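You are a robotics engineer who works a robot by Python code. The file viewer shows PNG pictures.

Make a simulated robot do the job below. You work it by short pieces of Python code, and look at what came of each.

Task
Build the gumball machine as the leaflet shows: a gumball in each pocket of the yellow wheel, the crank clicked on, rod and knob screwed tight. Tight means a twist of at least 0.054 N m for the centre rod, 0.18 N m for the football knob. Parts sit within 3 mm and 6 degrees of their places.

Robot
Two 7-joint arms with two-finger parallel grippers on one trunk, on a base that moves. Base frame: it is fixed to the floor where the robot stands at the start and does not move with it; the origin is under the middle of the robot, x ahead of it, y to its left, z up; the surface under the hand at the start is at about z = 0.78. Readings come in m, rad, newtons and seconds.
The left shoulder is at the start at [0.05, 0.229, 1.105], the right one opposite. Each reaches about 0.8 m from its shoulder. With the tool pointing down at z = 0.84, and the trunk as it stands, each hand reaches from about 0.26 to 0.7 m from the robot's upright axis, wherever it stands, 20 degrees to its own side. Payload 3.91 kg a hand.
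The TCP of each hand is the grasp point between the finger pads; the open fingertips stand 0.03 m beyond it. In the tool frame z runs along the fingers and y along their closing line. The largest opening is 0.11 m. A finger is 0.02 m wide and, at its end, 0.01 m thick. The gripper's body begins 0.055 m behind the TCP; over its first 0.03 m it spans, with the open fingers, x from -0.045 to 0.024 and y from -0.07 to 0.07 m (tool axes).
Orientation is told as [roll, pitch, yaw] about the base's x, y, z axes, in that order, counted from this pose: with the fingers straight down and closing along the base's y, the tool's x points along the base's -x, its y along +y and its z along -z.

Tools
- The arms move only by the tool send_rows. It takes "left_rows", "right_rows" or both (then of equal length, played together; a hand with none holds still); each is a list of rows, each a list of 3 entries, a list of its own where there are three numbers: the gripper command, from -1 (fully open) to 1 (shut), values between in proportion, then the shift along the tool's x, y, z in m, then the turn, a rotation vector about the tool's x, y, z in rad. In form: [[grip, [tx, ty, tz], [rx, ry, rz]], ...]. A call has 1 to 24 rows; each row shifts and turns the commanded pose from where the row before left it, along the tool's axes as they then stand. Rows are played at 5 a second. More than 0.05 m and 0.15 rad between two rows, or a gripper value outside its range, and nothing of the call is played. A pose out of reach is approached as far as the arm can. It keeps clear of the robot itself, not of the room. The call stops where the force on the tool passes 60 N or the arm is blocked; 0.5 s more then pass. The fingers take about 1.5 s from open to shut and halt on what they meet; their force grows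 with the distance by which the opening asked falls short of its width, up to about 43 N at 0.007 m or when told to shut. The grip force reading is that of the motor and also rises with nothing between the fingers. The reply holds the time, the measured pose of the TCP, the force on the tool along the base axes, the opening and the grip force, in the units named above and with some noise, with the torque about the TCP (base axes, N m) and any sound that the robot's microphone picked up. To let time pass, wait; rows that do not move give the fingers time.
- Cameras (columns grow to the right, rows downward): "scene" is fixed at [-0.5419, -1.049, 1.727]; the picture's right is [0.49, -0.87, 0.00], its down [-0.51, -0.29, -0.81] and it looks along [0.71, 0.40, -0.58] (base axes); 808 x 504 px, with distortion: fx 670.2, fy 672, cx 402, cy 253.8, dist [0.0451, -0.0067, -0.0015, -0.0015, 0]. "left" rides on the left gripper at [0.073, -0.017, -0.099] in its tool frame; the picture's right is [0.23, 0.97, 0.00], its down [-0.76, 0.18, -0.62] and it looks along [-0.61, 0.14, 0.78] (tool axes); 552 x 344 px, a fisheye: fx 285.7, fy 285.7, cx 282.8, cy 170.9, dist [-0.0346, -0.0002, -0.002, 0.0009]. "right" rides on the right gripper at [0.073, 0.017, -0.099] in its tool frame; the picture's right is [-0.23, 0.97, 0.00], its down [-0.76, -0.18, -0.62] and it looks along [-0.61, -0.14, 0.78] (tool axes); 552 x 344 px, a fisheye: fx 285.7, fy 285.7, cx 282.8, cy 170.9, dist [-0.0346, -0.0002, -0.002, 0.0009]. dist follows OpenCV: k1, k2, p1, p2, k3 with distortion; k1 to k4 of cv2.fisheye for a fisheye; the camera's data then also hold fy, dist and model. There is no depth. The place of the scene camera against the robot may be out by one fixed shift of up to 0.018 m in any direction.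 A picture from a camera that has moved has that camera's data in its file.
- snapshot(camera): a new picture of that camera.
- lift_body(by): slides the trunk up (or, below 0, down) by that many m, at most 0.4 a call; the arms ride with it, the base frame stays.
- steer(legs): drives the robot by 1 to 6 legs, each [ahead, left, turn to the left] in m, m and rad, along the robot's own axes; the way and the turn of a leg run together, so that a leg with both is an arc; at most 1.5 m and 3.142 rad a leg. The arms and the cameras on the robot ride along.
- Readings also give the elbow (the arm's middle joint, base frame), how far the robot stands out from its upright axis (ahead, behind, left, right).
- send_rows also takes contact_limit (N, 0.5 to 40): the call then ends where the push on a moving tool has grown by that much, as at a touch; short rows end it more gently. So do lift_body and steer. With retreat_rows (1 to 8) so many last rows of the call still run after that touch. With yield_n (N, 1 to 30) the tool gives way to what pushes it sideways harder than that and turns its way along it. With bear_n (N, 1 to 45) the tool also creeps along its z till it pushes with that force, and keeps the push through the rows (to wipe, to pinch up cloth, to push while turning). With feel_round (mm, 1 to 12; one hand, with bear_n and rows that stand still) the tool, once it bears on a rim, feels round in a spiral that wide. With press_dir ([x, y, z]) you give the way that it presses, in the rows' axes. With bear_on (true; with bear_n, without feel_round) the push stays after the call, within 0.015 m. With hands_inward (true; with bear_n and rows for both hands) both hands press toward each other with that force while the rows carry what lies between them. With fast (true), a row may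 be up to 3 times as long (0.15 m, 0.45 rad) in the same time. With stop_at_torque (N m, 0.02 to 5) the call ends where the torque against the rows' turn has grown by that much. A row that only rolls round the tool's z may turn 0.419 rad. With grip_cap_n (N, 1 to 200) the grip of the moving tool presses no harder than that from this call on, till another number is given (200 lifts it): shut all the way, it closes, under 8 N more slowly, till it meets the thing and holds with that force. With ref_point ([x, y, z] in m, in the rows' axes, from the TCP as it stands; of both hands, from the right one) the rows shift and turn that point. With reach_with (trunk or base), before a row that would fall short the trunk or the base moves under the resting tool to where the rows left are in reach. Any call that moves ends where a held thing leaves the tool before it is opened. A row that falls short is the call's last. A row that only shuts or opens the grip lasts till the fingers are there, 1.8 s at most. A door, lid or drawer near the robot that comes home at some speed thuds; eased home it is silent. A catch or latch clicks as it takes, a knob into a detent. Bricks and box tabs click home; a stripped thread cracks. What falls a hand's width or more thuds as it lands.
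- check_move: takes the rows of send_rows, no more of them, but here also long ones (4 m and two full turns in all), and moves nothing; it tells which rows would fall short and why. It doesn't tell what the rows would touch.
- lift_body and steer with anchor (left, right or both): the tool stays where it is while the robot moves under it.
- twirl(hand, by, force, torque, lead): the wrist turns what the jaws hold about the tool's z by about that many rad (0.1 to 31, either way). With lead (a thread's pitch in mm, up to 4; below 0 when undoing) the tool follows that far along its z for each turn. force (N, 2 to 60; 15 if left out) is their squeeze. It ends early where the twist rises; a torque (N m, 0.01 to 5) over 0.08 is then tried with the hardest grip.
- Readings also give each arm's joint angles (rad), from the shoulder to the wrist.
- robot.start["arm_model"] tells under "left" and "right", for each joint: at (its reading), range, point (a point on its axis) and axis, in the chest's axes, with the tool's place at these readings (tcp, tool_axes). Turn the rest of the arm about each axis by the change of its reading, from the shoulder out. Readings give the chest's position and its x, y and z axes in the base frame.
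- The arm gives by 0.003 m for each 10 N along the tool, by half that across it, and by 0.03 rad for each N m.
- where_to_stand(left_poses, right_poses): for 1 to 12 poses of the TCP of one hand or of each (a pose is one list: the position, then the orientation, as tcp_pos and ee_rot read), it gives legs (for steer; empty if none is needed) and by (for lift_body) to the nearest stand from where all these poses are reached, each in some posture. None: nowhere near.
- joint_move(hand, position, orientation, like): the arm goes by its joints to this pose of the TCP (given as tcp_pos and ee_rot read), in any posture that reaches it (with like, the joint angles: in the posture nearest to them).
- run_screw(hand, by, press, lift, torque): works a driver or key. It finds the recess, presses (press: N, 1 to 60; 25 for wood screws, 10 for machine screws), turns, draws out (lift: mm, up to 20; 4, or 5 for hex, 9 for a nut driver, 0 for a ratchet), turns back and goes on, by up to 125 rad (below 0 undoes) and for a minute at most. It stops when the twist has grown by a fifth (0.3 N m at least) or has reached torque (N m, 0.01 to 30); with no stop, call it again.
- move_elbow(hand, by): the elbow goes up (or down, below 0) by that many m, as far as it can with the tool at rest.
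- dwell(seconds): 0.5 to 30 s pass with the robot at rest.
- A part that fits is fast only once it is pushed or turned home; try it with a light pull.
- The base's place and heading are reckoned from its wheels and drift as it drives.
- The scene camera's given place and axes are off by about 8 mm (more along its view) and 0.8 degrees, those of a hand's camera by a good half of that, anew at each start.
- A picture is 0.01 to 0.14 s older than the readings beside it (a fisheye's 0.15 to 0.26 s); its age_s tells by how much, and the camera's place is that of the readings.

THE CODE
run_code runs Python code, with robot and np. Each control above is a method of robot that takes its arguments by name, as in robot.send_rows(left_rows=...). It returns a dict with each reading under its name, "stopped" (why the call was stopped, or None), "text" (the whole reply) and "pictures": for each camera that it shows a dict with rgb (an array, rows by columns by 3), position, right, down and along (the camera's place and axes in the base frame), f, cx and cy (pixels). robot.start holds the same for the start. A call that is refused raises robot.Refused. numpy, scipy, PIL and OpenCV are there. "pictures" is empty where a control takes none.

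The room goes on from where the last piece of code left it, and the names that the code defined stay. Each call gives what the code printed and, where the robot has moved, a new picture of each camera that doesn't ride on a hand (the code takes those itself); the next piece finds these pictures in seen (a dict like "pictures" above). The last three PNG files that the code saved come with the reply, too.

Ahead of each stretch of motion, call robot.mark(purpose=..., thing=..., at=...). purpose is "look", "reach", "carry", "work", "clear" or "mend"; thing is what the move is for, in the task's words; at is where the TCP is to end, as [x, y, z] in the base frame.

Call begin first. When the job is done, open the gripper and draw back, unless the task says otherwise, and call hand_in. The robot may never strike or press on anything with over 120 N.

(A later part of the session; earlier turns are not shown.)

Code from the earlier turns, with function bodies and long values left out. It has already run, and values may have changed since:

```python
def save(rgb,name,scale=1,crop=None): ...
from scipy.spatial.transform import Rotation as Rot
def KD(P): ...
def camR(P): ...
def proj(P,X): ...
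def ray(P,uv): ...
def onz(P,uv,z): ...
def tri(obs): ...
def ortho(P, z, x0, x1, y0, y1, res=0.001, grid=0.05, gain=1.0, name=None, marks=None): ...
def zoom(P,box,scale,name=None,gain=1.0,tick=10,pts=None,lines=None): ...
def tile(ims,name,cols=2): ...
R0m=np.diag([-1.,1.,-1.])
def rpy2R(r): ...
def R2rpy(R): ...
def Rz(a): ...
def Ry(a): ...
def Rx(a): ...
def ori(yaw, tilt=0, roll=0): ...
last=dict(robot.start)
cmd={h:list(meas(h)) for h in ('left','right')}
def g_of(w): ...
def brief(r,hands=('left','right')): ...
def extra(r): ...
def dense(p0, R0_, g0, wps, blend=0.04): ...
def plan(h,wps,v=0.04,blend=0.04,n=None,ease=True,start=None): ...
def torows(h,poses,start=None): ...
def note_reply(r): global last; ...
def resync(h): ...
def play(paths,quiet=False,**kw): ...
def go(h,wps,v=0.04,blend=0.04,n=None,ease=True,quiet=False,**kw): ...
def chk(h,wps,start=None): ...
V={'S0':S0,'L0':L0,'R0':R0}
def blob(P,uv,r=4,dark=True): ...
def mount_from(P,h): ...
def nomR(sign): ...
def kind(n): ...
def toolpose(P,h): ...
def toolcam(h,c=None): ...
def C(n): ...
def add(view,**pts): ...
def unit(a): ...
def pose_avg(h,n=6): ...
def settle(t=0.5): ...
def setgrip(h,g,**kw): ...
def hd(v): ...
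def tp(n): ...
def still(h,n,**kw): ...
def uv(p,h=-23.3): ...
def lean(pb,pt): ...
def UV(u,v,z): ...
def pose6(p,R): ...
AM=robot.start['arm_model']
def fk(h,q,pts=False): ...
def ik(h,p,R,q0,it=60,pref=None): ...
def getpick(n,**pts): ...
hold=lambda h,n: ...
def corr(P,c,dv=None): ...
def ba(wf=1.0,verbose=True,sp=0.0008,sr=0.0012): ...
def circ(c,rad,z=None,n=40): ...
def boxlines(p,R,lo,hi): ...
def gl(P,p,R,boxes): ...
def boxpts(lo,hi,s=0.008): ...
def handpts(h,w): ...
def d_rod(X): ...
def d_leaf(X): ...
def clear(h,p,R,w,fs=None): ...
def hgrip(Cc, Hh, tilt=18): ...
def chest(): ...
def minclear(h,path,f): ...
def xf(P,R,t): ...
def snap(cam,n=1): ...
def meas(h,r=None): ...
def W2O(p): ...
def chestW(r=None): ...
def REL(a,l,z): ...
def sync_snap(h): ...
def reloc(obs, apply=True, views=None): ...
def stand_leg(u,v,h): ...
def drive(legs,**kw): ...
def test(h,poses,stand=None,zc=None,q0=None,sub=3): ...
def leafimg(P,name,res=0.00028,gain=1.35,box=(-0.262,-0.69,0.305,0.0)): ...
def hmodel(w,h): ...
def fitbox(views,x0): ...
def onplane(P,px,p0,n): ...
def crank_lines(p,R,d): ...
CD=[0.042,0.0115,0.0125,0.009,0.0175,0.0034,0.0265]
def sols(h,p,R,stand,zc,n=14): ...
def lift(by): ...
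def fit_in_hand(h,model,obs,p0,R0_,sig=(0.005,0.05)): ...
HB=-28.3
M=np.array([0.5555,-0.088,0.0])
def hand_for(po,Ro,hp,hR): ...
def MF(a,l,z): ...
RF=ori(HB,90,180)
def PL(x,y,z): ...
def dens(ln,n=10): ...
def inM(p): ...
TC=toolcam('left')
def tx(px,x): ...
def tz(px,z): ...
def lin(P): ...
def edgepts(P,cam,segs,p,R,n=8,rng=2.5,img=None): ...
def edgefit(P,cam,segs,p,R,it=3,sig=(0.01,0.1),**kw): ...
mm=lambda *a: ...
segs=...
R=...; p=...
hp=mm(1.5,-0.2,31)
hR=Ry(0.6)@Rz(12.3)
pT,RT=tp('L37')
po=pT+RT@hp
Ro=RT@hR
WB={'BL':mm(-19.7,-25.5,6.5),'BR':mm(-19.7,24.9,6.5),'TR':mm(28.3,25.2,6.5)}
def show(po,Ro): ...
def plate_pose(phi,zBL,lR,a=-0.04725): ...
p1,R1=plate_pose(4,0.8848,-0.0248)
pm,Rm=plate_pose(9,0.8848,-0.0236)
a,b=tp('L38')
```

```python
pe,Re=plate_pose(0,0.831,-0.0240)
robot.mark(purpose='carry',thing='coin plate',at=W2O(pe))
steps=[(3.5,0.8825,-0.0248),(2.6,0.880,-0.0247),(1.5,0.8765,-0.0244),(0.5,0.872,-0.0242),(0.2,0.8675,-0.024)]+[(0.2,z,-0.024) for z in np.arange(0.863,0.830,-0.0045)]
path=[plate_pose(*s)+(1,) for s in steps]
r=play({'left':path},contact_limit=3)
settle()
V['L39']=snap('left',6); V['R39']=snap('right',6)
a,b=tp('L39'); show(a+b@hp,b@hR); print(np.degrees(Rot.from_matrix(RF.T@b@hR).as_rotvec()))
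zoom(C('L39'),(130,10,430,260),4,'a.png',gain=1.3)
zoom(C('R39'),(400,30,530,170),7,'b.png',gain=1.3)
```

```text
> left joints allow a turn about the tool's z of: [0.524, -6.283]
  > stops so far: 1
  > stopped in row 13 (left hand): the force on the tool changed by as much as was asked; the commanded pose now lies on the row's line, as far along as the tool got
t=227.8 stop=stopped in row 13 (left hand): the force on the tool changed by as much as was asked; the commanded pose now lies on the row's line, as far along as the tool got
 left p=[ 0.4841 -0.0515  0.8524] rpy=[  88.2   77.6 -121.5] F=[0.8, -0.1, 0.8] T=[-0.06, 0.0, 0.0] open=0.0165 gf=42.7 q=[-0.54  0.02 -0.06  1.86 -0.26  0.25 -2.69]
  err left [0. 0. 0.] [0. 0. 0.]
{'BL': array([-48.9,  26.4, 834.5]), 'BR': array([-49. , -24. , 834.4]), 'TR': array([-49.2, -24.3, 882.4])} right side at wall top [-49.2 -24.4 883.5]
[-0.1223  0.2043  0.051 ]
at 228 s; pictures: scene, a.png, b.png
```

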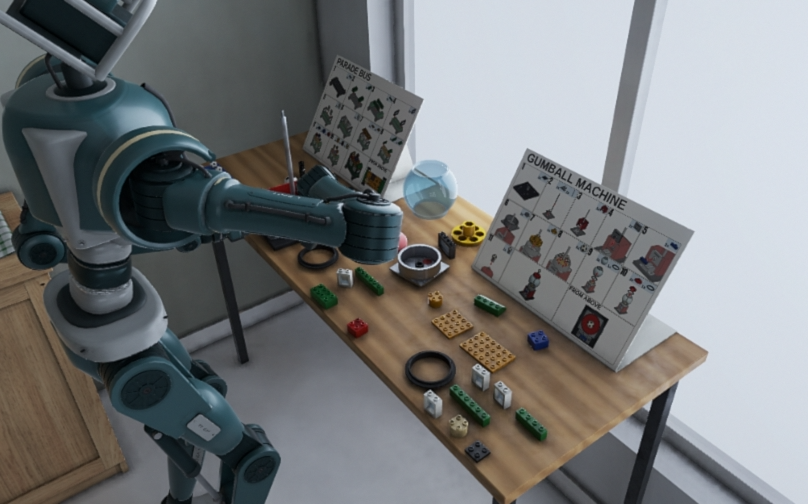

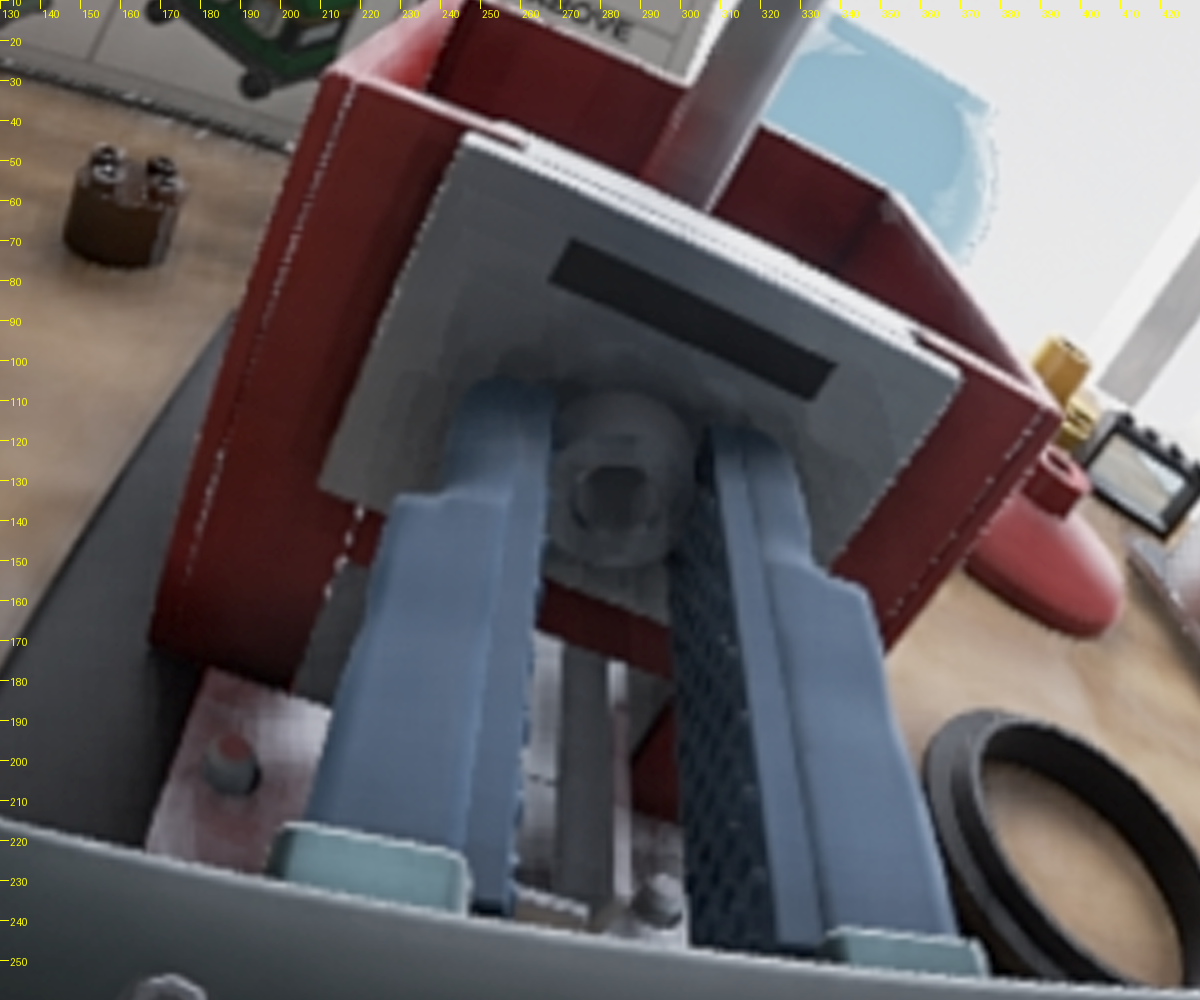

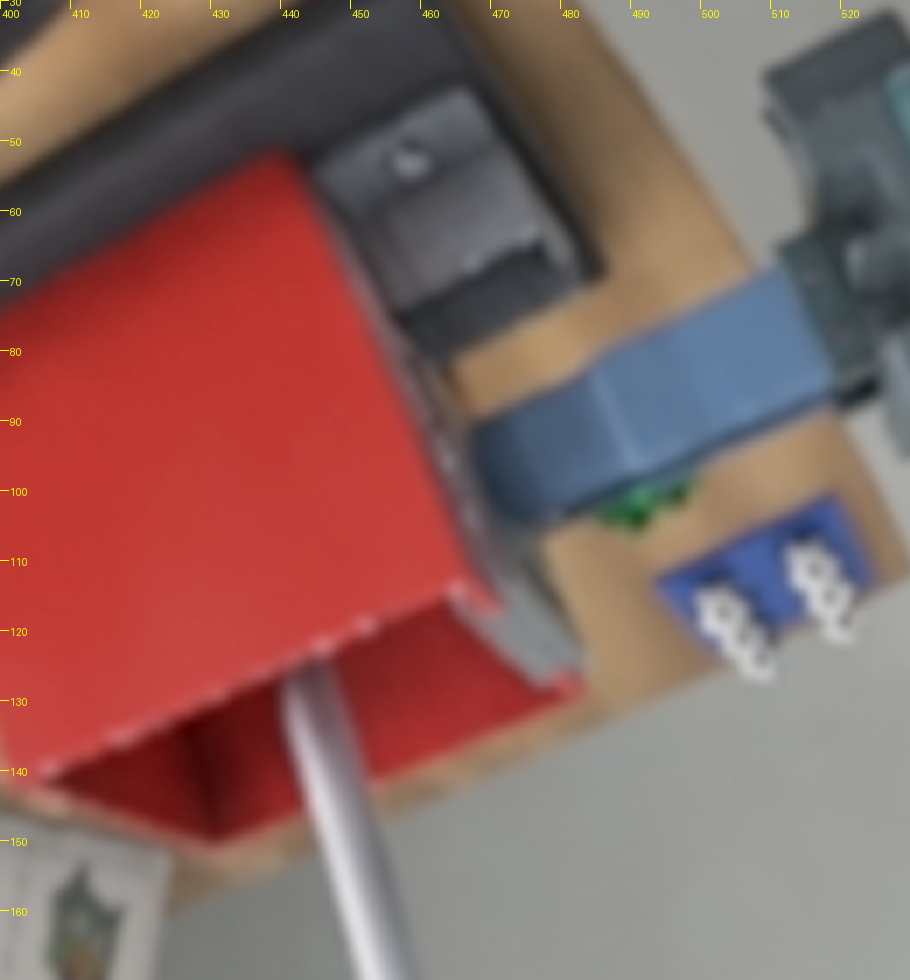

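```python
print(CD); print(robot.start['arm_model']['left'])
a,b=tp('L39'); BOSS=a+b@hp; print(inM(BOSS))
```

```text
[0.042, 0.0115, 0.0125, 0.009, 0.0175, 0.0034, 0.0265]
{'at': [2.25305, 0.42708, -1.86733, 1.53606, -0.9608, 1.61338, -2.11167], 'range': [[-1.15192, 2.96706], [-0.40143, 2.56563], [-2.56563, 2.56563], [0.03491, 2.51327], [-2.86234, 2.86234], [-2.00713, 2.00713], [-3.00197, 3.00197]], 'point': [[0.05, 0.1646, 0.0], [0.05, 0.229, 0.0], [0.1157, 0.2675, 0.0534], [0.2788, 0.34, 0.1784], [0.3421, 0.2667, 0.194], [0.4474, 0.0922, 0.2027], [0.4474, 0.0922, 0.1477]], 'axis': [[0.0, -1.0, 0.0], [-0.6306, 0.0, 0.7761], [-0.7064, -0.4142, -0.574], [0.5091, 0.2659, -0.8186], [-0.516, 0.8555, -0.043], [0.8563, 0.5165, 0.0006], [-0.0007, 0.0, 1.0]], 'slides': [False, False, False, False, False, False, False], 'tcp': [0.4475, 0.0922, 0.0127], 'tool_axes': [[-1.0, -0.0019, -0.0007], [-0.0019, 1.0, 0.0], [0.0007, 0.0, -1.0]]}
[-0.0555  0.0009  0.8541]
at 228 s; pictures: none, as the robot has not moved
```

```python
TR_=toolcam('right')
s,c=np.sin(np.radians(42)),np.cos(np.radians(42))
cz=np.array([-s,0,-c]); cx=np.array([-c,0,s]); cR=np.c_[cx,np.cross(cz,cx),cz]
cp=mm(0,0,22)-cz*0.015
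tile([zoom(V['R39'],(235,75,315,165),10,gain=1.5,tick=5),zoom(V['R39'],(235,75,315,165),10,gain=1.5,tick=5,lines=[proj(TR_,l) for l in crank_lines(cp,cR,CD)])],'a.png')
```

```text
at 228 s; pictures: a.png
```

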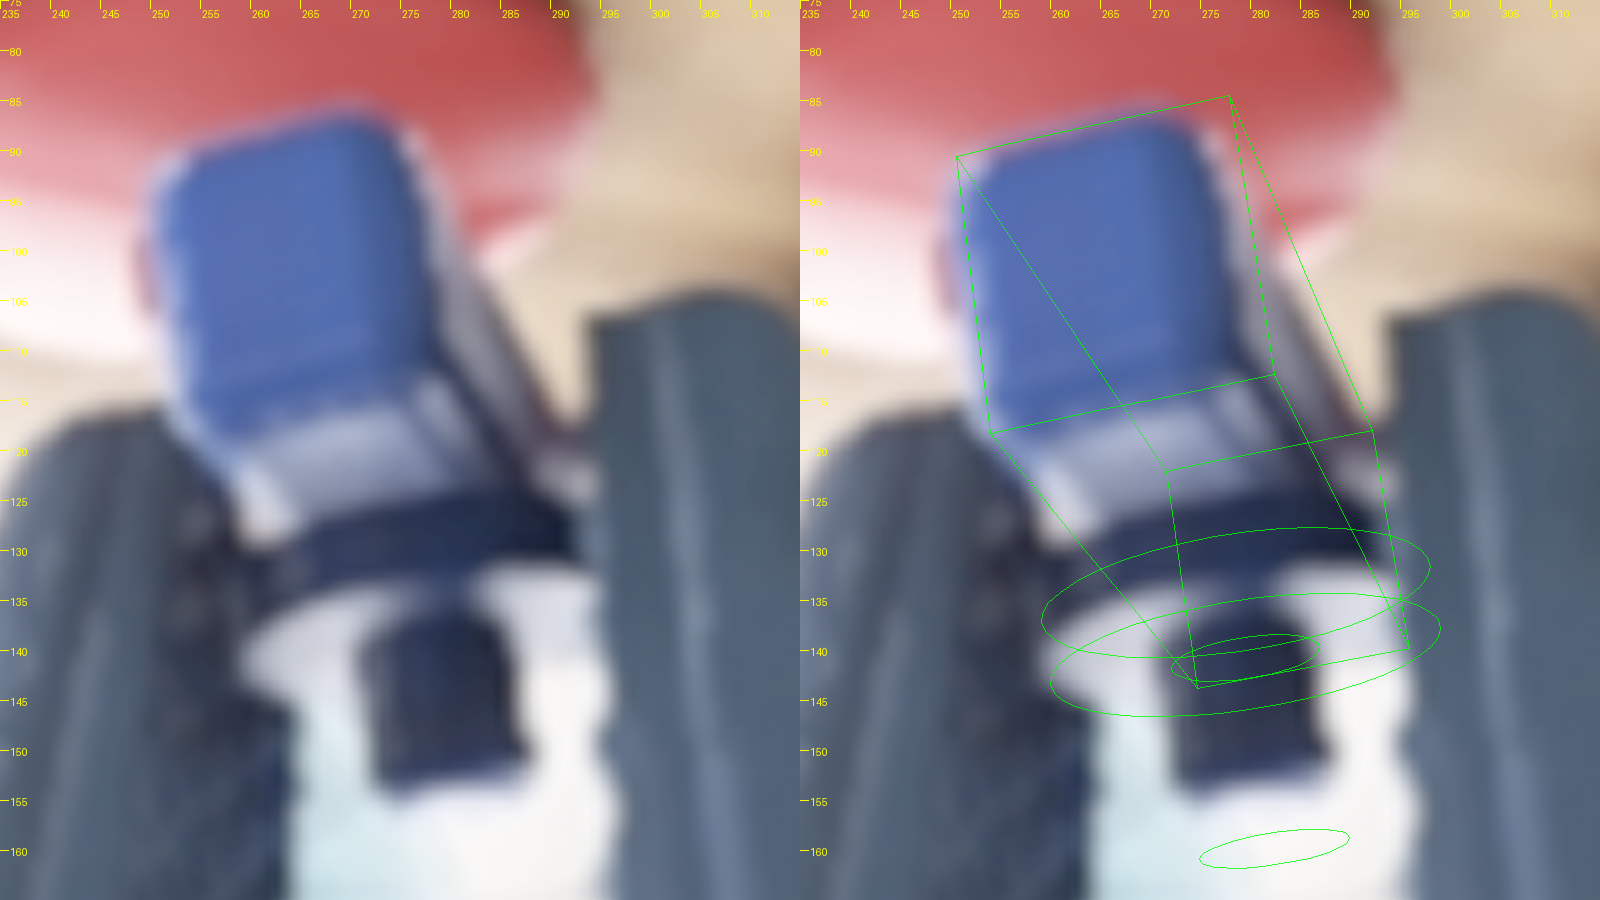

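```python
cp=mm(0,0,22)-cz*0.016
cW,AW=chestW(); hb=hd(AW[:,0]); print(hb,cW)
qL=np.array(last['left_joint angles']); qR=np.array(last['right_joint angles'])
def ikw(h,p,R,q0,sub=3):
    p0,R0_=fk(h,q0); p1=AW.T@(p-cW); R1=AW.T@R; rv=Rot.from_matrix(R0_.T@R1).as_rotvec(); q=q0
    for s_ in np.linspace(0,1,sub+1)[1:]:
        q,e,a=ik(h,p0+(p1-p0)*s_,R0_@Rot.from_rotvec(rv*s_).as_matrix(),q,it=8 if s_<1 else 22)
    rg=np.array(AM[h]['range']); return q,e+a/300,np.minimum(q-rg[:,0],rg[:,1]-q).min()
def handover(pc,psi,eps,rho):
    Rl=ori(hb+psi,90+eps,180+rho); pl_=pc-0.015*Rl[:,2]; out=[]
    for sg in (90,-90):
        Rc=Rl@Rz(sg); out.append((pl_,Rl)+hand_for(pc,Rc,cp,cR))
    return out
import time; t0=time.time(); res=[]
ang=lambda A,B: np.degrees(np.linalg.norm(Rot.from_matrix(A.T@B).as_rotvec()))
for psi in (-30,-50,-70):
  for eps in (-20,0,25,45):
    for rho in (0,-30,-60,-90,-120):
      for k in (0,1):
        pc=REL(0.36,-0.04,0.99)
        pl_,Rl,pr,Rr=handover(pc,psi,eps,rho)[k]
        aL,aR=ang(RF,Rl),ang(cmd['right'][1],Rr)
        res.append((2*aL+aR,aL,aR,psi,eps,rho,k,np.round(AW.T@Rr[:,2],2)))
res.sort(key=lambda x:x[0])
for x in res[:25]: print(np.round(x[:3]),x[3:])
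```

```text
-21.223587602613286 [ 0.0544 -0.087   1.2246]
[134.  34.  67.] (-30, 25, 0, 1, array([-0.25,  0.92, -0.31]))
[137.  23.  91.] (-30, 0, 0, 1, array([-0.31,  0.95,  0.  ]))
[149.  50.  48.] (-30, 45, 0, 1, array([-0.12,  0.84, -0.53]))
[159.  48.  63.] (-30, 25, -30, 1, array([-0.17,  0.77, -0.62]))
[163.  38.  88.] (-30, 0, -30, 1, array([-0.35,  0.87, -0.33]))
[164.  49.  65.] (-50, 25, 0, 1, array([ 0.08,  0.95, -0.31]))
[168.  61.  45.] (-50, 45, 0, 1, array([ 0.17,  0.83, -0.53]))
[169.  62.  44.] (-30, 45, -30, 1, array([ 0.04,  0.65, -0.76]))
[171.  30. 110.] (-30, -20, 0, 1, array([-0.27,  0.93,  0.25]))
[176.  43.  90.] (-50, 0, 0, 1, array([0.03, 1.  , 0.  ]))
[186.  39. 107.] (-30, -20, -30, 1, array([-0.41,  0.91, -0.06]))
[193.  62.  69.] (-50, 25, -30, 1, array([ 0.1 ,  0.78, -0.62]))
[196.  52.  92.] (-50, 0, -30, 1, array([-0.03,  0.94, -0.33]))
[202.  75.  52.] (-50, 45, -30, 1, array([ 0.26,  0.59, -0.76]))
[202.  76.  50.] (-70, 45, 0, 1, array([ 0.45,  0.72, -0.53]))
[203.  67.  69.] (-70, 25, 0, 1, array([ 0.4 ,  0.86, -0.31]))
[204.  47. 110.] (-50, -20, 0, 1, array([0.06, 0.97, 0.25]))
[207.  23. 161.] (-30, 0, 0, 0, array([-0.98, -0.21,  0.  ]))
[213.  51. 111.] (-50, -20, -30, 1, array([-0.08,  1.  , -0.06]))
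[216.  72.  71.] (-30, 25, -60, 1, array([-0.2 ,  0.5 , -0.84]))
[219.  63.  93.] (-70, 0, 0, 1, array([0.37, 0.93, 0.  ]))
[220.  64.  93.] (-30, 0, -60, 1, array([-0.48,  0.66, -0.58]))
[223.  83.  56.] (-30, 45, -60, 1, array([ 0.07,  0.35, -0.94]))
[224.  30. 163.] (-30, -20, 0, 0, array([-0.94, -0.23,  0.25]))
[227.  34. 159.] (-30, 25, 0, 0, array([-0.92, -0.24, -0.31]))
at 228 s; pictures: none, as the robot has not moved
```

```python
res=[]
for pos in ((0.36,-0.04,0.97),(0.38,-0.10,0.97),(0.38,0.0,0.95)):
  for psi,eps,rho in ((-30,25,0),(-30,45,0),(-45,25,0),(-45,35,-15),(-45,45,0),(-60,25,0),(-30,25,-30),(-45,0,0),(-20,35,0),(-35,10,-20)):
    pc=REL(*pos); pl_,Rl,pr,Rr=handover(pc,psi,eps,rho)[1]
    q1,e1,m1=ikw('left',pl_,Rl,qL); q2,e2,m2=ikw('right',pr,Rr,qR)
    print(pos,psi,eps,rho,'L',np.round(q1,2),'%.0f %.2f'%(e1*1000,m1),'R',np.round(q2,2),'%.0f %.2f'%(e2*1000,m2),'trav %.1f %.1f'%(abs(q1-qL).sum(),abs(q2-qR).sum()))
print(qL,qR,AW.T@(cmd['left'][0]-cW),AW.T@(cmd['right'][0]-cW),AW.T@(MF(0,0,0.9)-cW))
```

```text
(0.36, -0.04, 0.97) -30 25 0 L [-0.51 -0.27 -0.36  1.79 -0.77  0.66 -2.75] 0 0.14 R [ 0.38  0.54 -0.49  1.77 -1.29  1.4  -2.98] 23 0.02 trav 1.7 5.7
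(0.36, -0.04, 0.97) -30 45 0 L [-0.33 -0.33 -0.26  1.46 -0.59  1.15 -2.91] 0 0.07 R [ 0.65  0.82 -0.87  1.97 -1.33  1.06 -2.98] 29 0.02 trav 2.6 4.2
(0.36, -0.04, 0.97) -45 25 0 L [-0.35  0.01 -0.45  1.81 -0.7   0.61 -2.52] 0 0.41 R [ 0.36  0.81 -0.67  1.98 -1.22  0.92 -2.98] 9 0.02 trav 1.6 4.6
(0.36, -0.04, 0.97) -45 35 -15 L [-0.28 -0.01 -0.48  1.64 -0.48  0.83 -2.47] 0 0.39 R [ 1.26  1.03 -1.67  2.16 -1.38  0.47 -2.49] 0 0.36 trav 1.9 2.2
(0.36, -0.04, 0.97) -45 45 0 L [-0.24 -0.17 -0.34  1.47 -0.57  1.13 -2.69] 0 0.23 R [ 1.15  1.04 -1.57  2.15 -1.35  0.47 -2.88] 0 0.12 trav 2.4 2.8
(0.36, -0.04, 0.97) -60 25 0 L [-0.15  0.24 -0.59  1.76 -0.57  0.65 -2.38] 0 0.62 R [ 0.57  1.06 -1.1   2.16 -1.26  0.35 -2.86] 0 0.14 trav 2.2 4.1
(0.36, -0.04, 0.97) -30 25 -30 L [-0.44 -0.11 -0.48  1.79 -0.44  0.57 -2.47] 0 0.29 R [ 1.23  0.9  -1.54  1.94 -1.07  0.84 -2.59] 0 0.41 trav 1.4 2.6
(0.36, -0.04, 0.97) -45 0 0 L [-0.08  0.44 -0.86  2.14 -0.59 -0.25 -2.34] 0 0.37 R [ 0.11  0.45 -0.31  1.76 -1.14  1.27 -2.98] 3 0.02 trav 3.1 6.3
(0.36, -0.04, 0.97) -20 35 0 L [-0.49 -0.38 -0.27  1.6  -0.63  0.95 -2.98] 22 0.02 R [ 0.49  0.49 -0.52  1.74 -1.36  1.55 -2.98] 43 0.02 trav 2.3 5.7
(0.36, -0.04, 0.97) -35 10 -20 L [-0.41  0.07 -0.59  2.02 -0.59  0.12 -2.37] 0 0.47 R [ 0.85  0.89 -1.22  1.81 -0.85  0.92 -2.87] 0 0.14 trav 1.7 3.9
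(0.38, -0.1, 0.97) -30 25 0 L [-0.42 -0.38 -0.41  1.63 -0.75  0.65 -2.88] 1 0.02 R [ 0.36  0.52 -0.29  1.66 -1.28  1.62 -2.98] 35 0.02 trav 2.2 6.3
(0.38, -0.1, 0.97) -30 45 0 L [-0.22 -0.38 -0.3   1.26 -0.59  1.15 -2.98] 30 0.02 R [ 0.48  0.8  -0.56  1.88 -1.31  1.3  -2.98] 53 0.02 trav 3.1 5.0
(0.38, -0.1, 0.97) -45 25 0 L [-0.26 -0.14 -0.51  1.66 -0.74  0.58 -2.59] 0 0.26 R [ 0.21  0.72 -0.34  1.87 -1.23  1.22 -2.98] 21 0.02 trav 2.0 5.6
(0.38, -0.1, 0.97) -45 35 -15 L [-0.18 -0.15 -0.53  1.48 -0.49  0.81 -2.55] 0 0.26 R [ 1.13  1.16 -1.49  2.07 -1.1   0.62 -2.85] 0 0.16 trav 2.3 3.2
(0.38, -0.1, 0.97) -45 45 0 L [-0.13 -0.28 -0.4   1.28 -0.56  1.11 -2.81] 0 0.12 R [ 0.65  1.1  -0.94  2.06 -1.24  0.78 -2.98] 24 0.02 trav 2.9 4.0
(0.38, -0.1, 0.97) -60 25 0 L [-0.05  0.09 -0.66  1.63 -0.6   0.6  -2.42] 0 0.49 R [ 0.13  0.98 -0.48  2.06 -1.19  0.72 -2.98] 6 0.02 trav 2.3 5.0
(0.38, -0.1, 0.97) -30 25 -30 L [-0.35 -0.26 -0.53  1.63 -0.44  0.56 -2.57] 0 0.14 R [ 1.2   1.01 -1.49  1.85 -0.95  0.97 -2.78] 0 0.22 trav 1.8 3.1
(0.38, -0.1, 0.97) -45 0 0 L [ 0.05  0.27 -0.96  1.99 -0.62 -0.32 -2.35] 0 0.52 R [ 0.13  0.47 -0.16  1.64 -1.1   1.45 -2.98] 7 0.02 trav 3.1 6.7
(0.38, -0.1, 0.97) -20 35 0 L [-0.4  -0.38 -0.29  1.43 -0.65  0.96 -2.98] 85 0.02 R [ 0.48  0.53 -0.39  1.64 -1.32  1.7  -2.98] 60 0.02 trav 2.6 6.1
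(0.38, -0.1, 0.97) -35 10 -20 L [-0.33 -0.11 -0.64  1.86 -0.66  0.1  -2.41] 0 0.29 R [ 0.77  0.95 -1.07  1.71 -0.8   1.11 -2.95] 0 0.05 trav 1.8 4.5
(0.38, 0.0, 0.95) -30 25 0 L [-0.44 -0.2  -0.27  1.75 -0.72  0.7  -2.68] 0 0.21 R [ 0.44  0.43 -0.56  1.64 -1.36  1.37 -2.98] 29 0.02 trav 1.5 5.7
(0.38, 0.0, 0.95) -30 45 0 L [-0.27 -0.28 -0.17  1.4  -0.56  1.19 -2.85] 0 0.12 R [ 0.72  0.69 -0.98  1.85 -1.39  1.02 -2.98] 28 0.02 trav 2.5 4.1
(0.38, 0.0, 0.95) -45 25 0 L [-0.3   0.07 -0.38  1.74 -0.63  0.69 -2.5 ] 0 0.47 R [ 0.45  0.69 -0.8   1.86 -1.29  0.87 -2.98] 7 0.02 trav 1.7 4.5
(0.38, 0.0, 0.95) -45 35 -15 L [-0.22  0.06 -0.41  1.57 -0.42  0.9  -2.43] 0 0.46 R [ 1.24  0.86 -1.69  2.04 -1.49  0.43 -2.38] 0 0.47 trav 2.1 2.1
(0.38, 0.0, 0.95) -45 45 0 L [-0.18 -0.11 -0.27  1.39 -0.52  1.19 -2.65] 0 0.29 R [ 1.18  0.88 -1.64  2.04 -1.44  0.41 -2.78] 0 0.23 trav 2.4 2.7
(0.38, 0.0, 0.95) -60 25 0 L [-0.12  0.29 -0.52  1.68 -0.51  0.76 -2.36] 0 0.64 R [ 1.37  0.87 -2.07  2.05 -1.93 -0.18 -1.97] 0 0.46 trav 2.4 2.3
(0.38, 0.0, 0.95) -30 25 -30 L [-0.38 -0.03 -0.41  1.75 -0.37  0.61 -2.41] 0 0.37 R [ 1.2   0.74 -1.54  1.81 -1.13  0.82 -2.56] 0 0.44 trav 1.4 2.8
(0.38, 0.0, 0.95) -45 0 0 L [-0.11  0.51 -0.75  2.09 -0.54 -0.1  -2.31] 0 0.43 R [ 0.17  0.32 -0.35  1.63 -1.24  1.27 -2.98] 9 0.02 trav 2.9 6.3
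(0.38, 0.0, 0.95) -20 35 0 L [-0.41 -0.37 -0.17  1.56 -0.61  0.98 -2.94] 0 0.03 R [ 0.55  0.39 -0.61  1.6  -1.42  1.5  -2.98] 51 0.02 trav 2.3 5.7
(0.38, 0.0, 0.95) -35 10 -20 L [-0.37  0.16 -0.51  1.98 -0.49  0.18 -2.34] 0 0.54 R [ 0.84  0.73 -1.22  1.69 -0.92  0.91 -2.84] 0 0.16 trav 1.5 4.1
[-0.536  0.024 -0.061  1.857 -0.258  0.25  -2.686] [ 1.471  0.949 -1.871  2.257 -2.344  0.867 -2.253] [ 0.3829  0.1916 -0.3722] [ 0.4087 -0.1224 -0.2619] [ 0.4675  0.1805 -0.3246]
at 228 s; pictures: none, as the robot has not moved
```

```python
pc=REL(0.375,0.0,0.975); pl_,Rl,pr,Rr=handover(pc,-42,24,-25)[1]
print(ikw('left',pl_,Rl,qL),ikw('right',pr,Rr,qR))
cmd['left']=list(tp('L39'))
pb=cmd['left'][0]-0.03*cmd['left'][1][:,2]
ppre=pl_-0.04*Rl[:,2]
wl=[(pb,cmd['left'][1],g_of(0.04)),(ppre,Rl,g_of(0.064))]
chk('left',wl+[(pl_,Rl)]); chk('right',[(pr,Rr)])
def d_hous(X):
    Y=np.c_[(X-M)@unit(HB),(X-M)@unit(HB+90),X[:,2]-0.839]; d=np.abs(Y)-[0.049,0.049,0.045]
    return np.linalg.norm(np.maximum(d,0),axis=1)+np.minimum(d.max(1),0)
pa=plan('left',wl,start=(cmd['left'][0],cmd['left'][1],g_of(0.03))); print(len(pa),minclear('left',pa,d_rod),minclear('left',pa,d_hous),minclear('left',pa,lambda X:X[:,2]-0.78))
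pb_=plan('right',[(pr,Rr,1)]); print(len(pb_),minclear('right',pb_,d_rod),minclear('right',pb_,d_leaf))
from scipy.spatial import cKDTree
def hh(pL,RL,wL,pR,RR,wR):
    A={k:pL+P@RL.T for k,P in handpts('left',wL).items()}; B={k:pR+P@RR.T for k,P in handpts('right',wR).items()}
    d={(i,j):cKDTree(A[i]).query(B[j])[0].min() for i in A for j in B}; return sorted([(round(v*1000),k) for k,v in d.items()])[:3]
print(hh(pl_,Rl,0.064,pr,Rr,0.017),hh(pl_,Rl,0.042,pr,Rr,0.017),hh(pl_,Rl,0.042,pr,Rr,0.035))
```

```text
(array([-0.2901,  0.1905, -0.508 ,  1.8669, -0.3549,  0.5046, -2.294 ]), np.float64(4.522146095293917e-16), np.float64(0.5919074139853702)) (array([ 1.2317,  0.856 , -1.5856,  1.9996, -1.2368,  0.5867, -2.3623]), np.float64(1.454019493309511e-16), np.float64(0.5136714222109522))
every row is in reach
every row is in reach
9 [ 71.  77.  75.  80.  91. 108. 125. 134. 135.] [27. 34. 30. 26. 34. 55. 75. 80. 83.] [26. 34. 42. 43. 45. 46. 47. 48. 49.]
12 [272. 263. 254. 245. 236. 228. 219. 211. 202. 194. 189. 186.] [321. 328. 335. 335. 335. 336. 338. 341. 345. 349. 353. 355.]
[(15, ('fing', 'fing')), (50, ('fing', 'body')), (72, ('fing', 'block'))] [(6, ('fing', 'fing')), (57, ('fing', 'body')), (73, ('body', 'fing'))] [(10, ('fing', 'fing')), (57, ('fing', 'body')), (73, ('body', 'fing'))]
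at 228 s; pictures: scene
```

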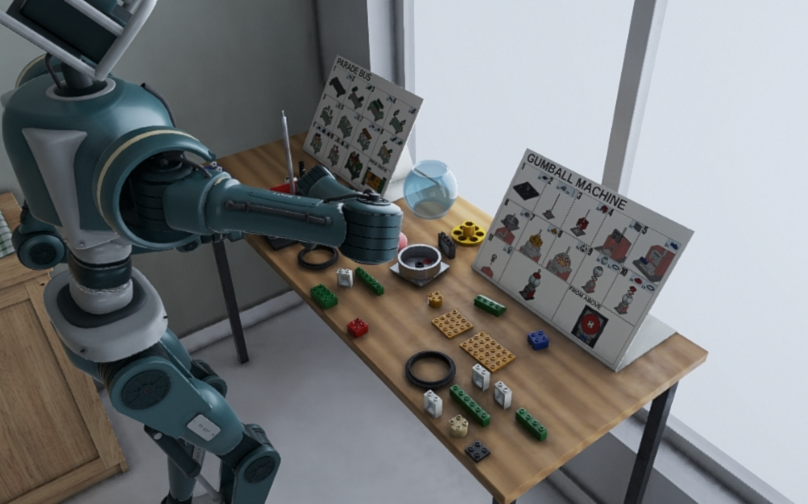

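```python
robot.mark(purpose='clear',thing='coin plate',at=W2O(pb))
setgrip('left',g_of(0.03),quiet=True)
robot.mark(purpose='reach',thing='crank',at=W2O(ppre))
pb=cmd['left'][0]-0.04*cmd['left'][1][:,2]
wl=[(pb,cmd['left'][1],g_of(0.04)),(ppre,Rl,g_of(0.064))]
r=play({'left':plan('left',wl,n=13,blend=0.025),'right':plan('right',[(pr,Rr,1)],n=13)})
settle()
V['L40']=snap('left',6); V['R40']=snap('right',6)
a,b=tp('R40'); pcw=a+b@cp; Rcw=b@cR
P=C('L40'); zoom(P,(180,20,400,240),5,'a.png',gain=1.3,lines=[proj(P,l) for l in crank_lines(pcw,Rcw,CD)])
zoom(C('R40'),(100,0,450,250),3,'b.png',gain=1.3,tick=20)
print(chk('left',[(pl_,Rl)])['text'])
```

```text
> left joints allow a turn about the tool's z of: [0.349, -6.283]
  > right joints allow a turn about the tool's z of: [6.283, -0.698]
  > stops so far: 1
t=231.9 stop=None
 left p=[ 0.383  -0.1812  0.9515] rpy=[ 136.1   55.7 -113.6] F=[-0.3, -0.1, 0.2] T=[-0.01, -0.01, -0.02] open=0.0635 gf=0.0 q=[-0.38  0.24 -0.47  1.88 -0.32  0.59 -2.32]
 right p=[ 0.4044 -0.2554  0.994 ] rpy=[ 56.    0.9 -22.1] F=[-0.5, 0.3, -0.2] T=[0.02, 0.05, -0.02] open=0.0166 gf=25.5 q=[ 1.26  0.86 -1.62  2.   -1.22  0.56 -2.37]
  err left [ 0.8 -0.8 -1.1] [-0.05  0.24 -0.05]
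  err right [0.7 0.4 0.2] [ 0.13 -0.04 -0.15]
every row is in reach
every row is in reach
at 232 s; pictures: scene, a.png, b.png
```

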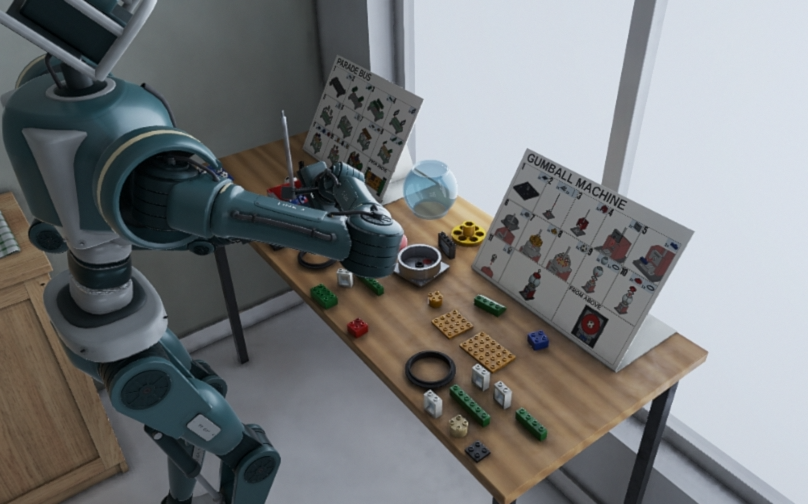

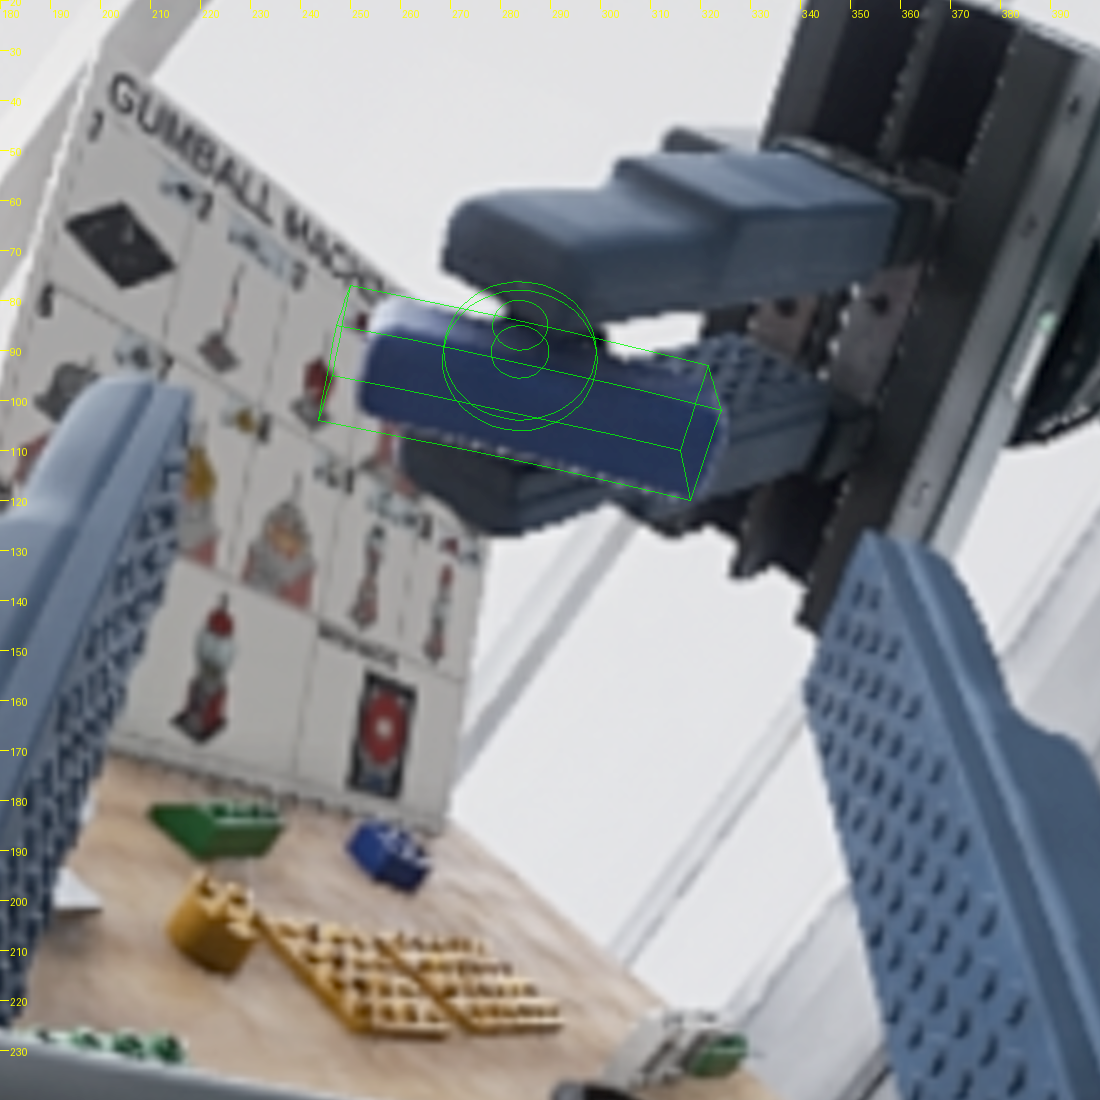

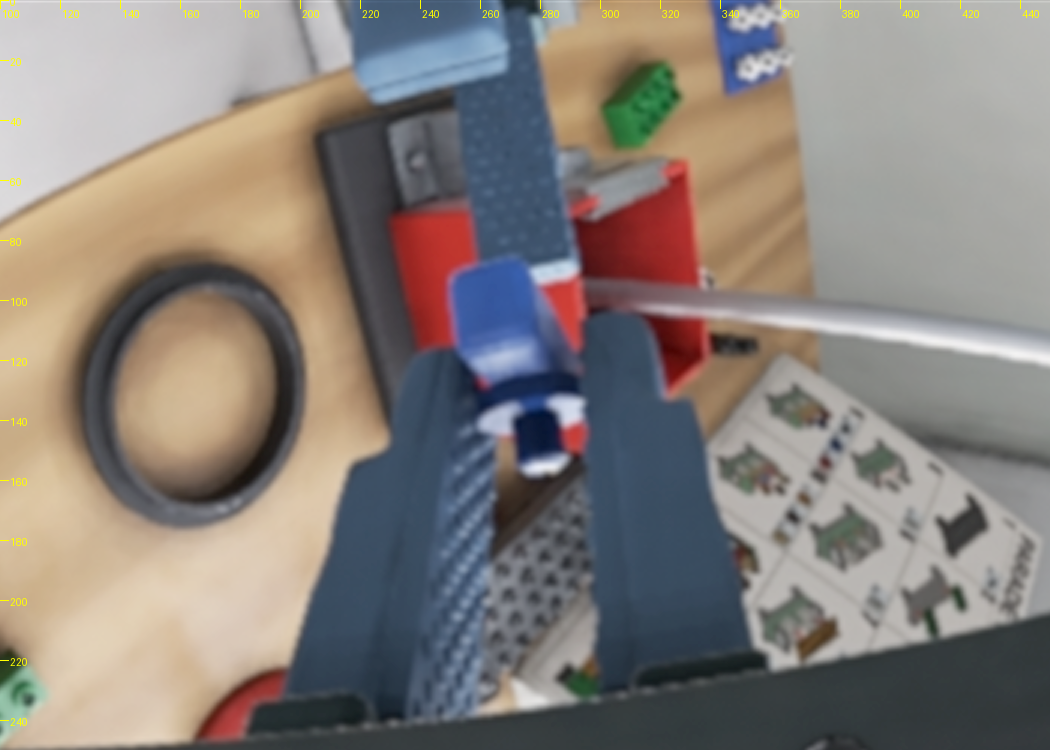

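```python
a,b=tp('L40')
pc_l=b.T@(pcw-a); Rc_l=b.T@Rcw; print(np.round(pc_l*1000,1),np.round(Rc_l,3))
CD2=[0.040,0.0115,0.0125,0.009,0.0165,0.0034,0.0255]
tile([zoom(V['L40'],(240,65,335,130),10,gain=2.0,tick=5),zoom(V['L40'],(240,65,335,130),10,gain=2.0,tick=5,lines=[proj(TC,l) for l in crank_lines(pc_l+mm(0.7,2,0),Rc_l,CD2)]),
      zoom(V['R40'],(225,70,320,165),10,gain=1.5,tick=5),zoom(V['R40'],(225,70,320,165),10,gain=1.5,tick=5,lines=[proj(TR_,l) for l in crank_lines(cp,cR,CD2)])],'a.png')
```

```text
[ 3.2 -0.5 52.5] [[ 0.001  1.    -0.002]
 [-1.     0.001  0.005]
 [ 0.005  0.002  1.   ]]
at 232 s; pictures: a.png
```

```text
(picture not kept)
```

```python
pg=cmd['left'][0]+cmd['left'][1]@mm(3.5,1.8,37.5)
robot.mark(purpose='reach',thing='crank',at=W2O(pg))
r=go('left',[(cmd['left'][0]+cmd['left'][1]@mm(3.5,1.8,15),None,g_of(0.058)),(pg,None,g_of(0.054))],n=4,blend=0.01)
V['L41']=snap('left',3)
if not r['stopped']:
    r=setgrip('left',1,grip_cap_n=200); r=still('left',2); brief(r)
V['L42']=snap('left',6); V['R42']=snap('right',6)
tile([zoom(V['L42'],(200,60,370,190),5,gain=2.0),zoom(V['R42'],(190,40,360,170),5,gain=1.5)],'a.png')
```

```text
> left joints allow a turn about the tool's z of: [0.175, -6.283]
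  > stops so far: 1
t=233.6 stop=None
 left p=[ 0.3981 -0.2125  0.9711] rpy=[ 136.1   55.7 -113.4] F=[0.5, -1.3, -0.4] T=[0.02, 0.01, 0.01] open=0.0542 gf=0.0 q=[-0.29  0.2  -0.51  1.88 -0.34  0.49 -2.3 ]
  err left [ 1.9 -2.6 -0.4] [-0.05  0.24  0.07]
  > left joints allow a turn about the tool's z of: [0.175, -6.283]
  > stops so far: 1
t=234.5 stop=None
 left p=[ 0.3979 -0.2126  0.9715] rpy=[ 136.2   55.9 -113.7] F=[-2.4, -1.0, -0.1] T=[0.01, -0.02, -0.02] open=0.0411 gf=42.9 q=[-0.29  0.2  -0.51  1.88 -0.34  0.49 -2.3 ]
  err left [ 1.7 -2.7  0. ] [ 0.04  0.17 -0.26]
  > left joints allow a turn about the tool's z of: [0.175, -6.283]
  > stops so far: 1
t=235.0 stop=None
 left p=[ 0.3979 -0.2126  0.9716] rpy=[ 136.2   55.9 -113.7] F=[-3.3, -1.1, 0.0] T=[-0.02, -0.02, -0.06] open=0.0411 gf=42.6 q=[-0.29  0.2  -0.51  1.88 -0.34  0.49 -2.3 ]
t=235.0 stop=None
 left p=[ 0.3979 -0.2126  0.9716] rpy=[ 136.2   55.9 -113.7] F=[-3.3, -1.1, 0.0] T=[-0.02, -0.02, -0.06] open=0.0411 gf=42.6 q=[-0.29  0.2  -0.51  1.88 -0.34  0.49 -2.3 ]
 right p=[ 0.4043 -0.2544  0.9942] rpy=[ 56.2   0.7 -22.3] F=[1.9, 1.4, -0.2] T=[-0.02, -0.01, -0.07] open=0.0166 gf=24.3 q=[ 1.26  0.85 -1.62  2.   -1.22  0.56 -2.36]
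at 235 s; pictures: scene, a.png
```

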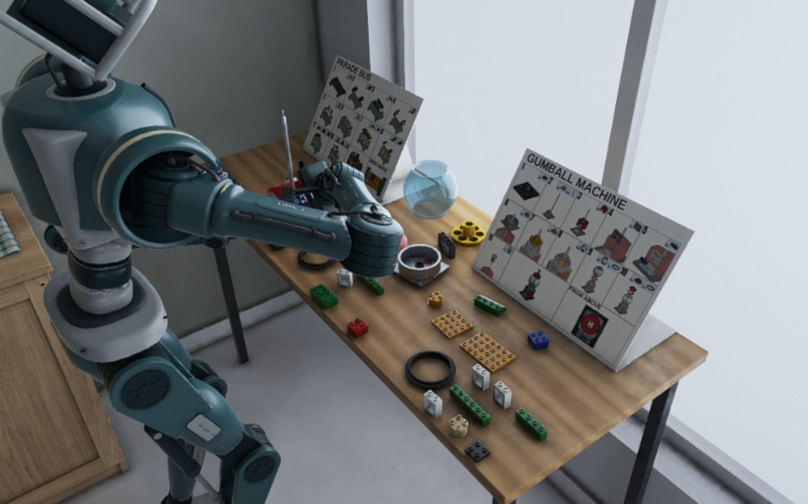

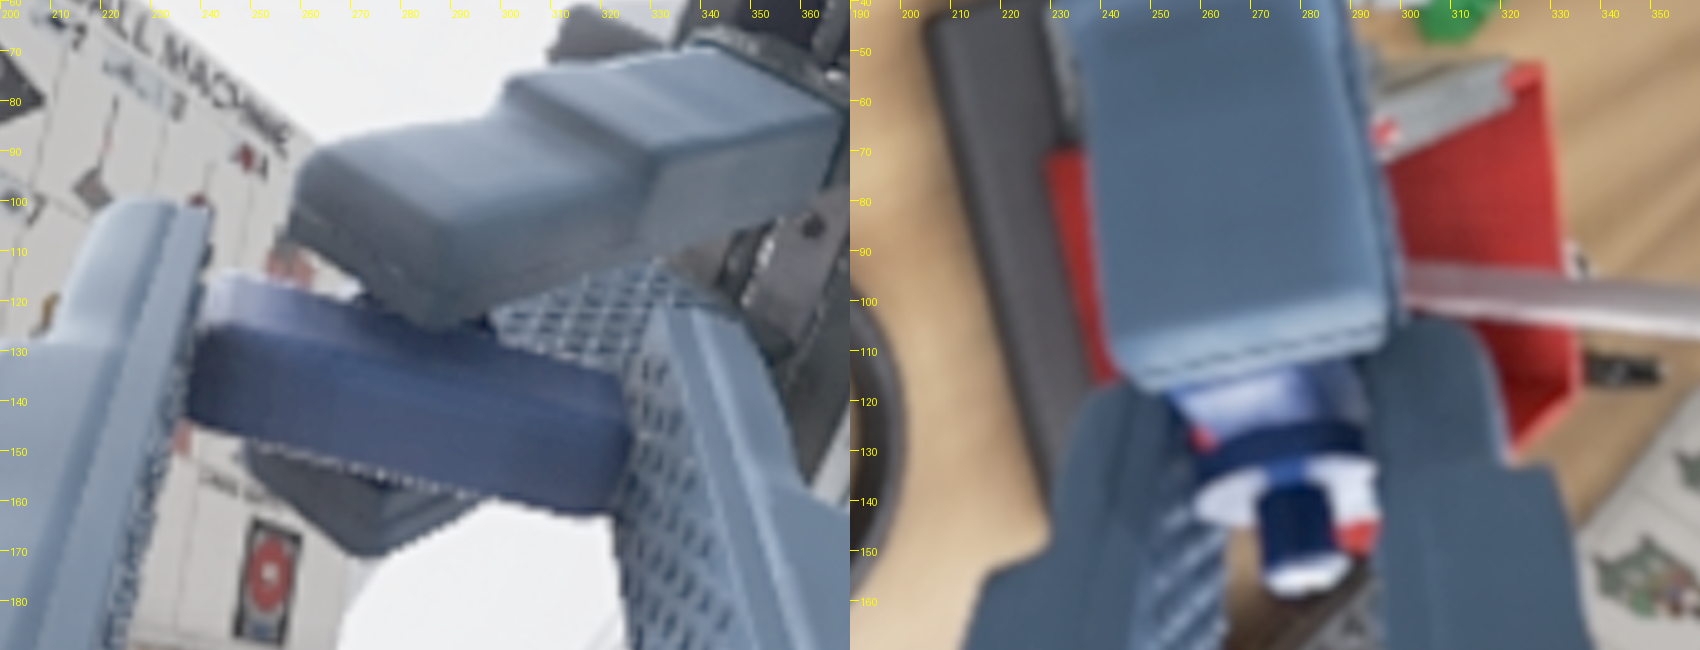

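```python
robot.mark(purpose='clear',thing='crank',at=W2O(cmd['right'][0]))
r=setgrip('right',g_of(0.034),grip_cap_n=200,quiet=True); settle(); brief(last)
V['L43']=snap('left',6); V['R43']=snap('right',6)
RB=Rz(HB)@Rx(45)@R0m; print(np.round(RB,3), ang(RB,cmd['right'][1]))
tipB=MF(0.0605,0.012,0.845); pB=tipB-0.030*RB[:,2]
wr=[(cmd['right'][0]-0.045*cmd['right'][1][:,2],None,None),(pB+0.022*unit(HB)-0.085*RB[:,2],RB,None),(pB+0.008*unit(HB),RB,g_of(0.03))]
chk('right',wr+[(pB,RB)])
pa=plan('right',wr,blend=0.04); print(len(pa),minclear('right',pa,d_rod),minclear('right',pa,d_hous),minclear('right',pa,d_leaf),minclear('right',pa,lambda X:X[:,2]-0.78))
clear('right',pB,RB,0.03,{'rod':d_rod,'hous':d_hous,'leaf':d_leaf})
print(hh(MF(-0.098,0.001,0.854),RF,0.042,pB,RB,0.03))
a,b=tp('L43'); a2,b2=tp('R43')
lp=mm(0,0,14.5); lR=Rz(-90)
print(np.round(b.T@(a2+b2@cp-a)*1000,1))
P=C('R43')
tile([zoom(V['L43'],(225,95,340,175),8,gain=2.0,tick=5),zoom(V['L43'],(225,95,340,175),8,gain=2.0,tick=5,lines=[proj(TC,l) for l in crank_lines(lp,lR,CD)]),
      zoom(P,(220,85,335,165),8,gain=1.5,tick=5),zoom(P,(220,85,335,165),8,gain=1.5,tick=5,lines=[proj(P,l) for l in crank_lines(a+b@lp,b@lR,CD)])],'a.png')
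```

```text
t=236.3 stop=None
 left p=[ 0.399  -0.2114  0.9717] rpy=[ 136.1   55.8 -113.6] F=[-0.2, 0.7, -0.7] T=[-0.02, 0.01, 0.0] open=0.0411 gf=42.9 q=[-0.29  0.2  -0.51  1.88 -0.34  0.49 -2.3 ]
 right p=[ 0.405  -0.2557  0.9938] rpy=[ 56.2   0.7 -22.3] F=[-1.1, 0.4, 0.0] T=[0.02, 0.02, -0.01] open=0.0337 gf=0.1 q=[ 1.26  0.86 -1.62  2.   -1.22  0.56 -2.36]
[[-0.88   0.335  0.335]
 [ 0.474  0.623  0.623]
 [ 0.     0.707 -0.707]] 13.1605313934408
every row is in reach
11 [191. 188. 158. 130. 104.  82.  70.  65.  55.  43.  39.] [189. 191. 160. 130. 100.  70.  40.  18.  16.  12.   9.] [355. 343. 328. 305. 271. 237. 205. 179. 165. 160. 159.] [185. 189. 175. 160. 146. 132. 118.  98.  74.  56.  47.]
 | rod: body 31 block 82 cam 39 fing 45 wrist 64 | hous: body 14 block 35 cam 47 fing 1 wrist 59 | leaf: body 181 block 170 cam 256 fing 166 wrist 202
[(80, ('fing', 'cam')), (113, ('fing', 'body')), (119, ('fing', 'fing'))]
[-2.4  1.3 15.7]
at 236 s; pictures: scene, a.png
```

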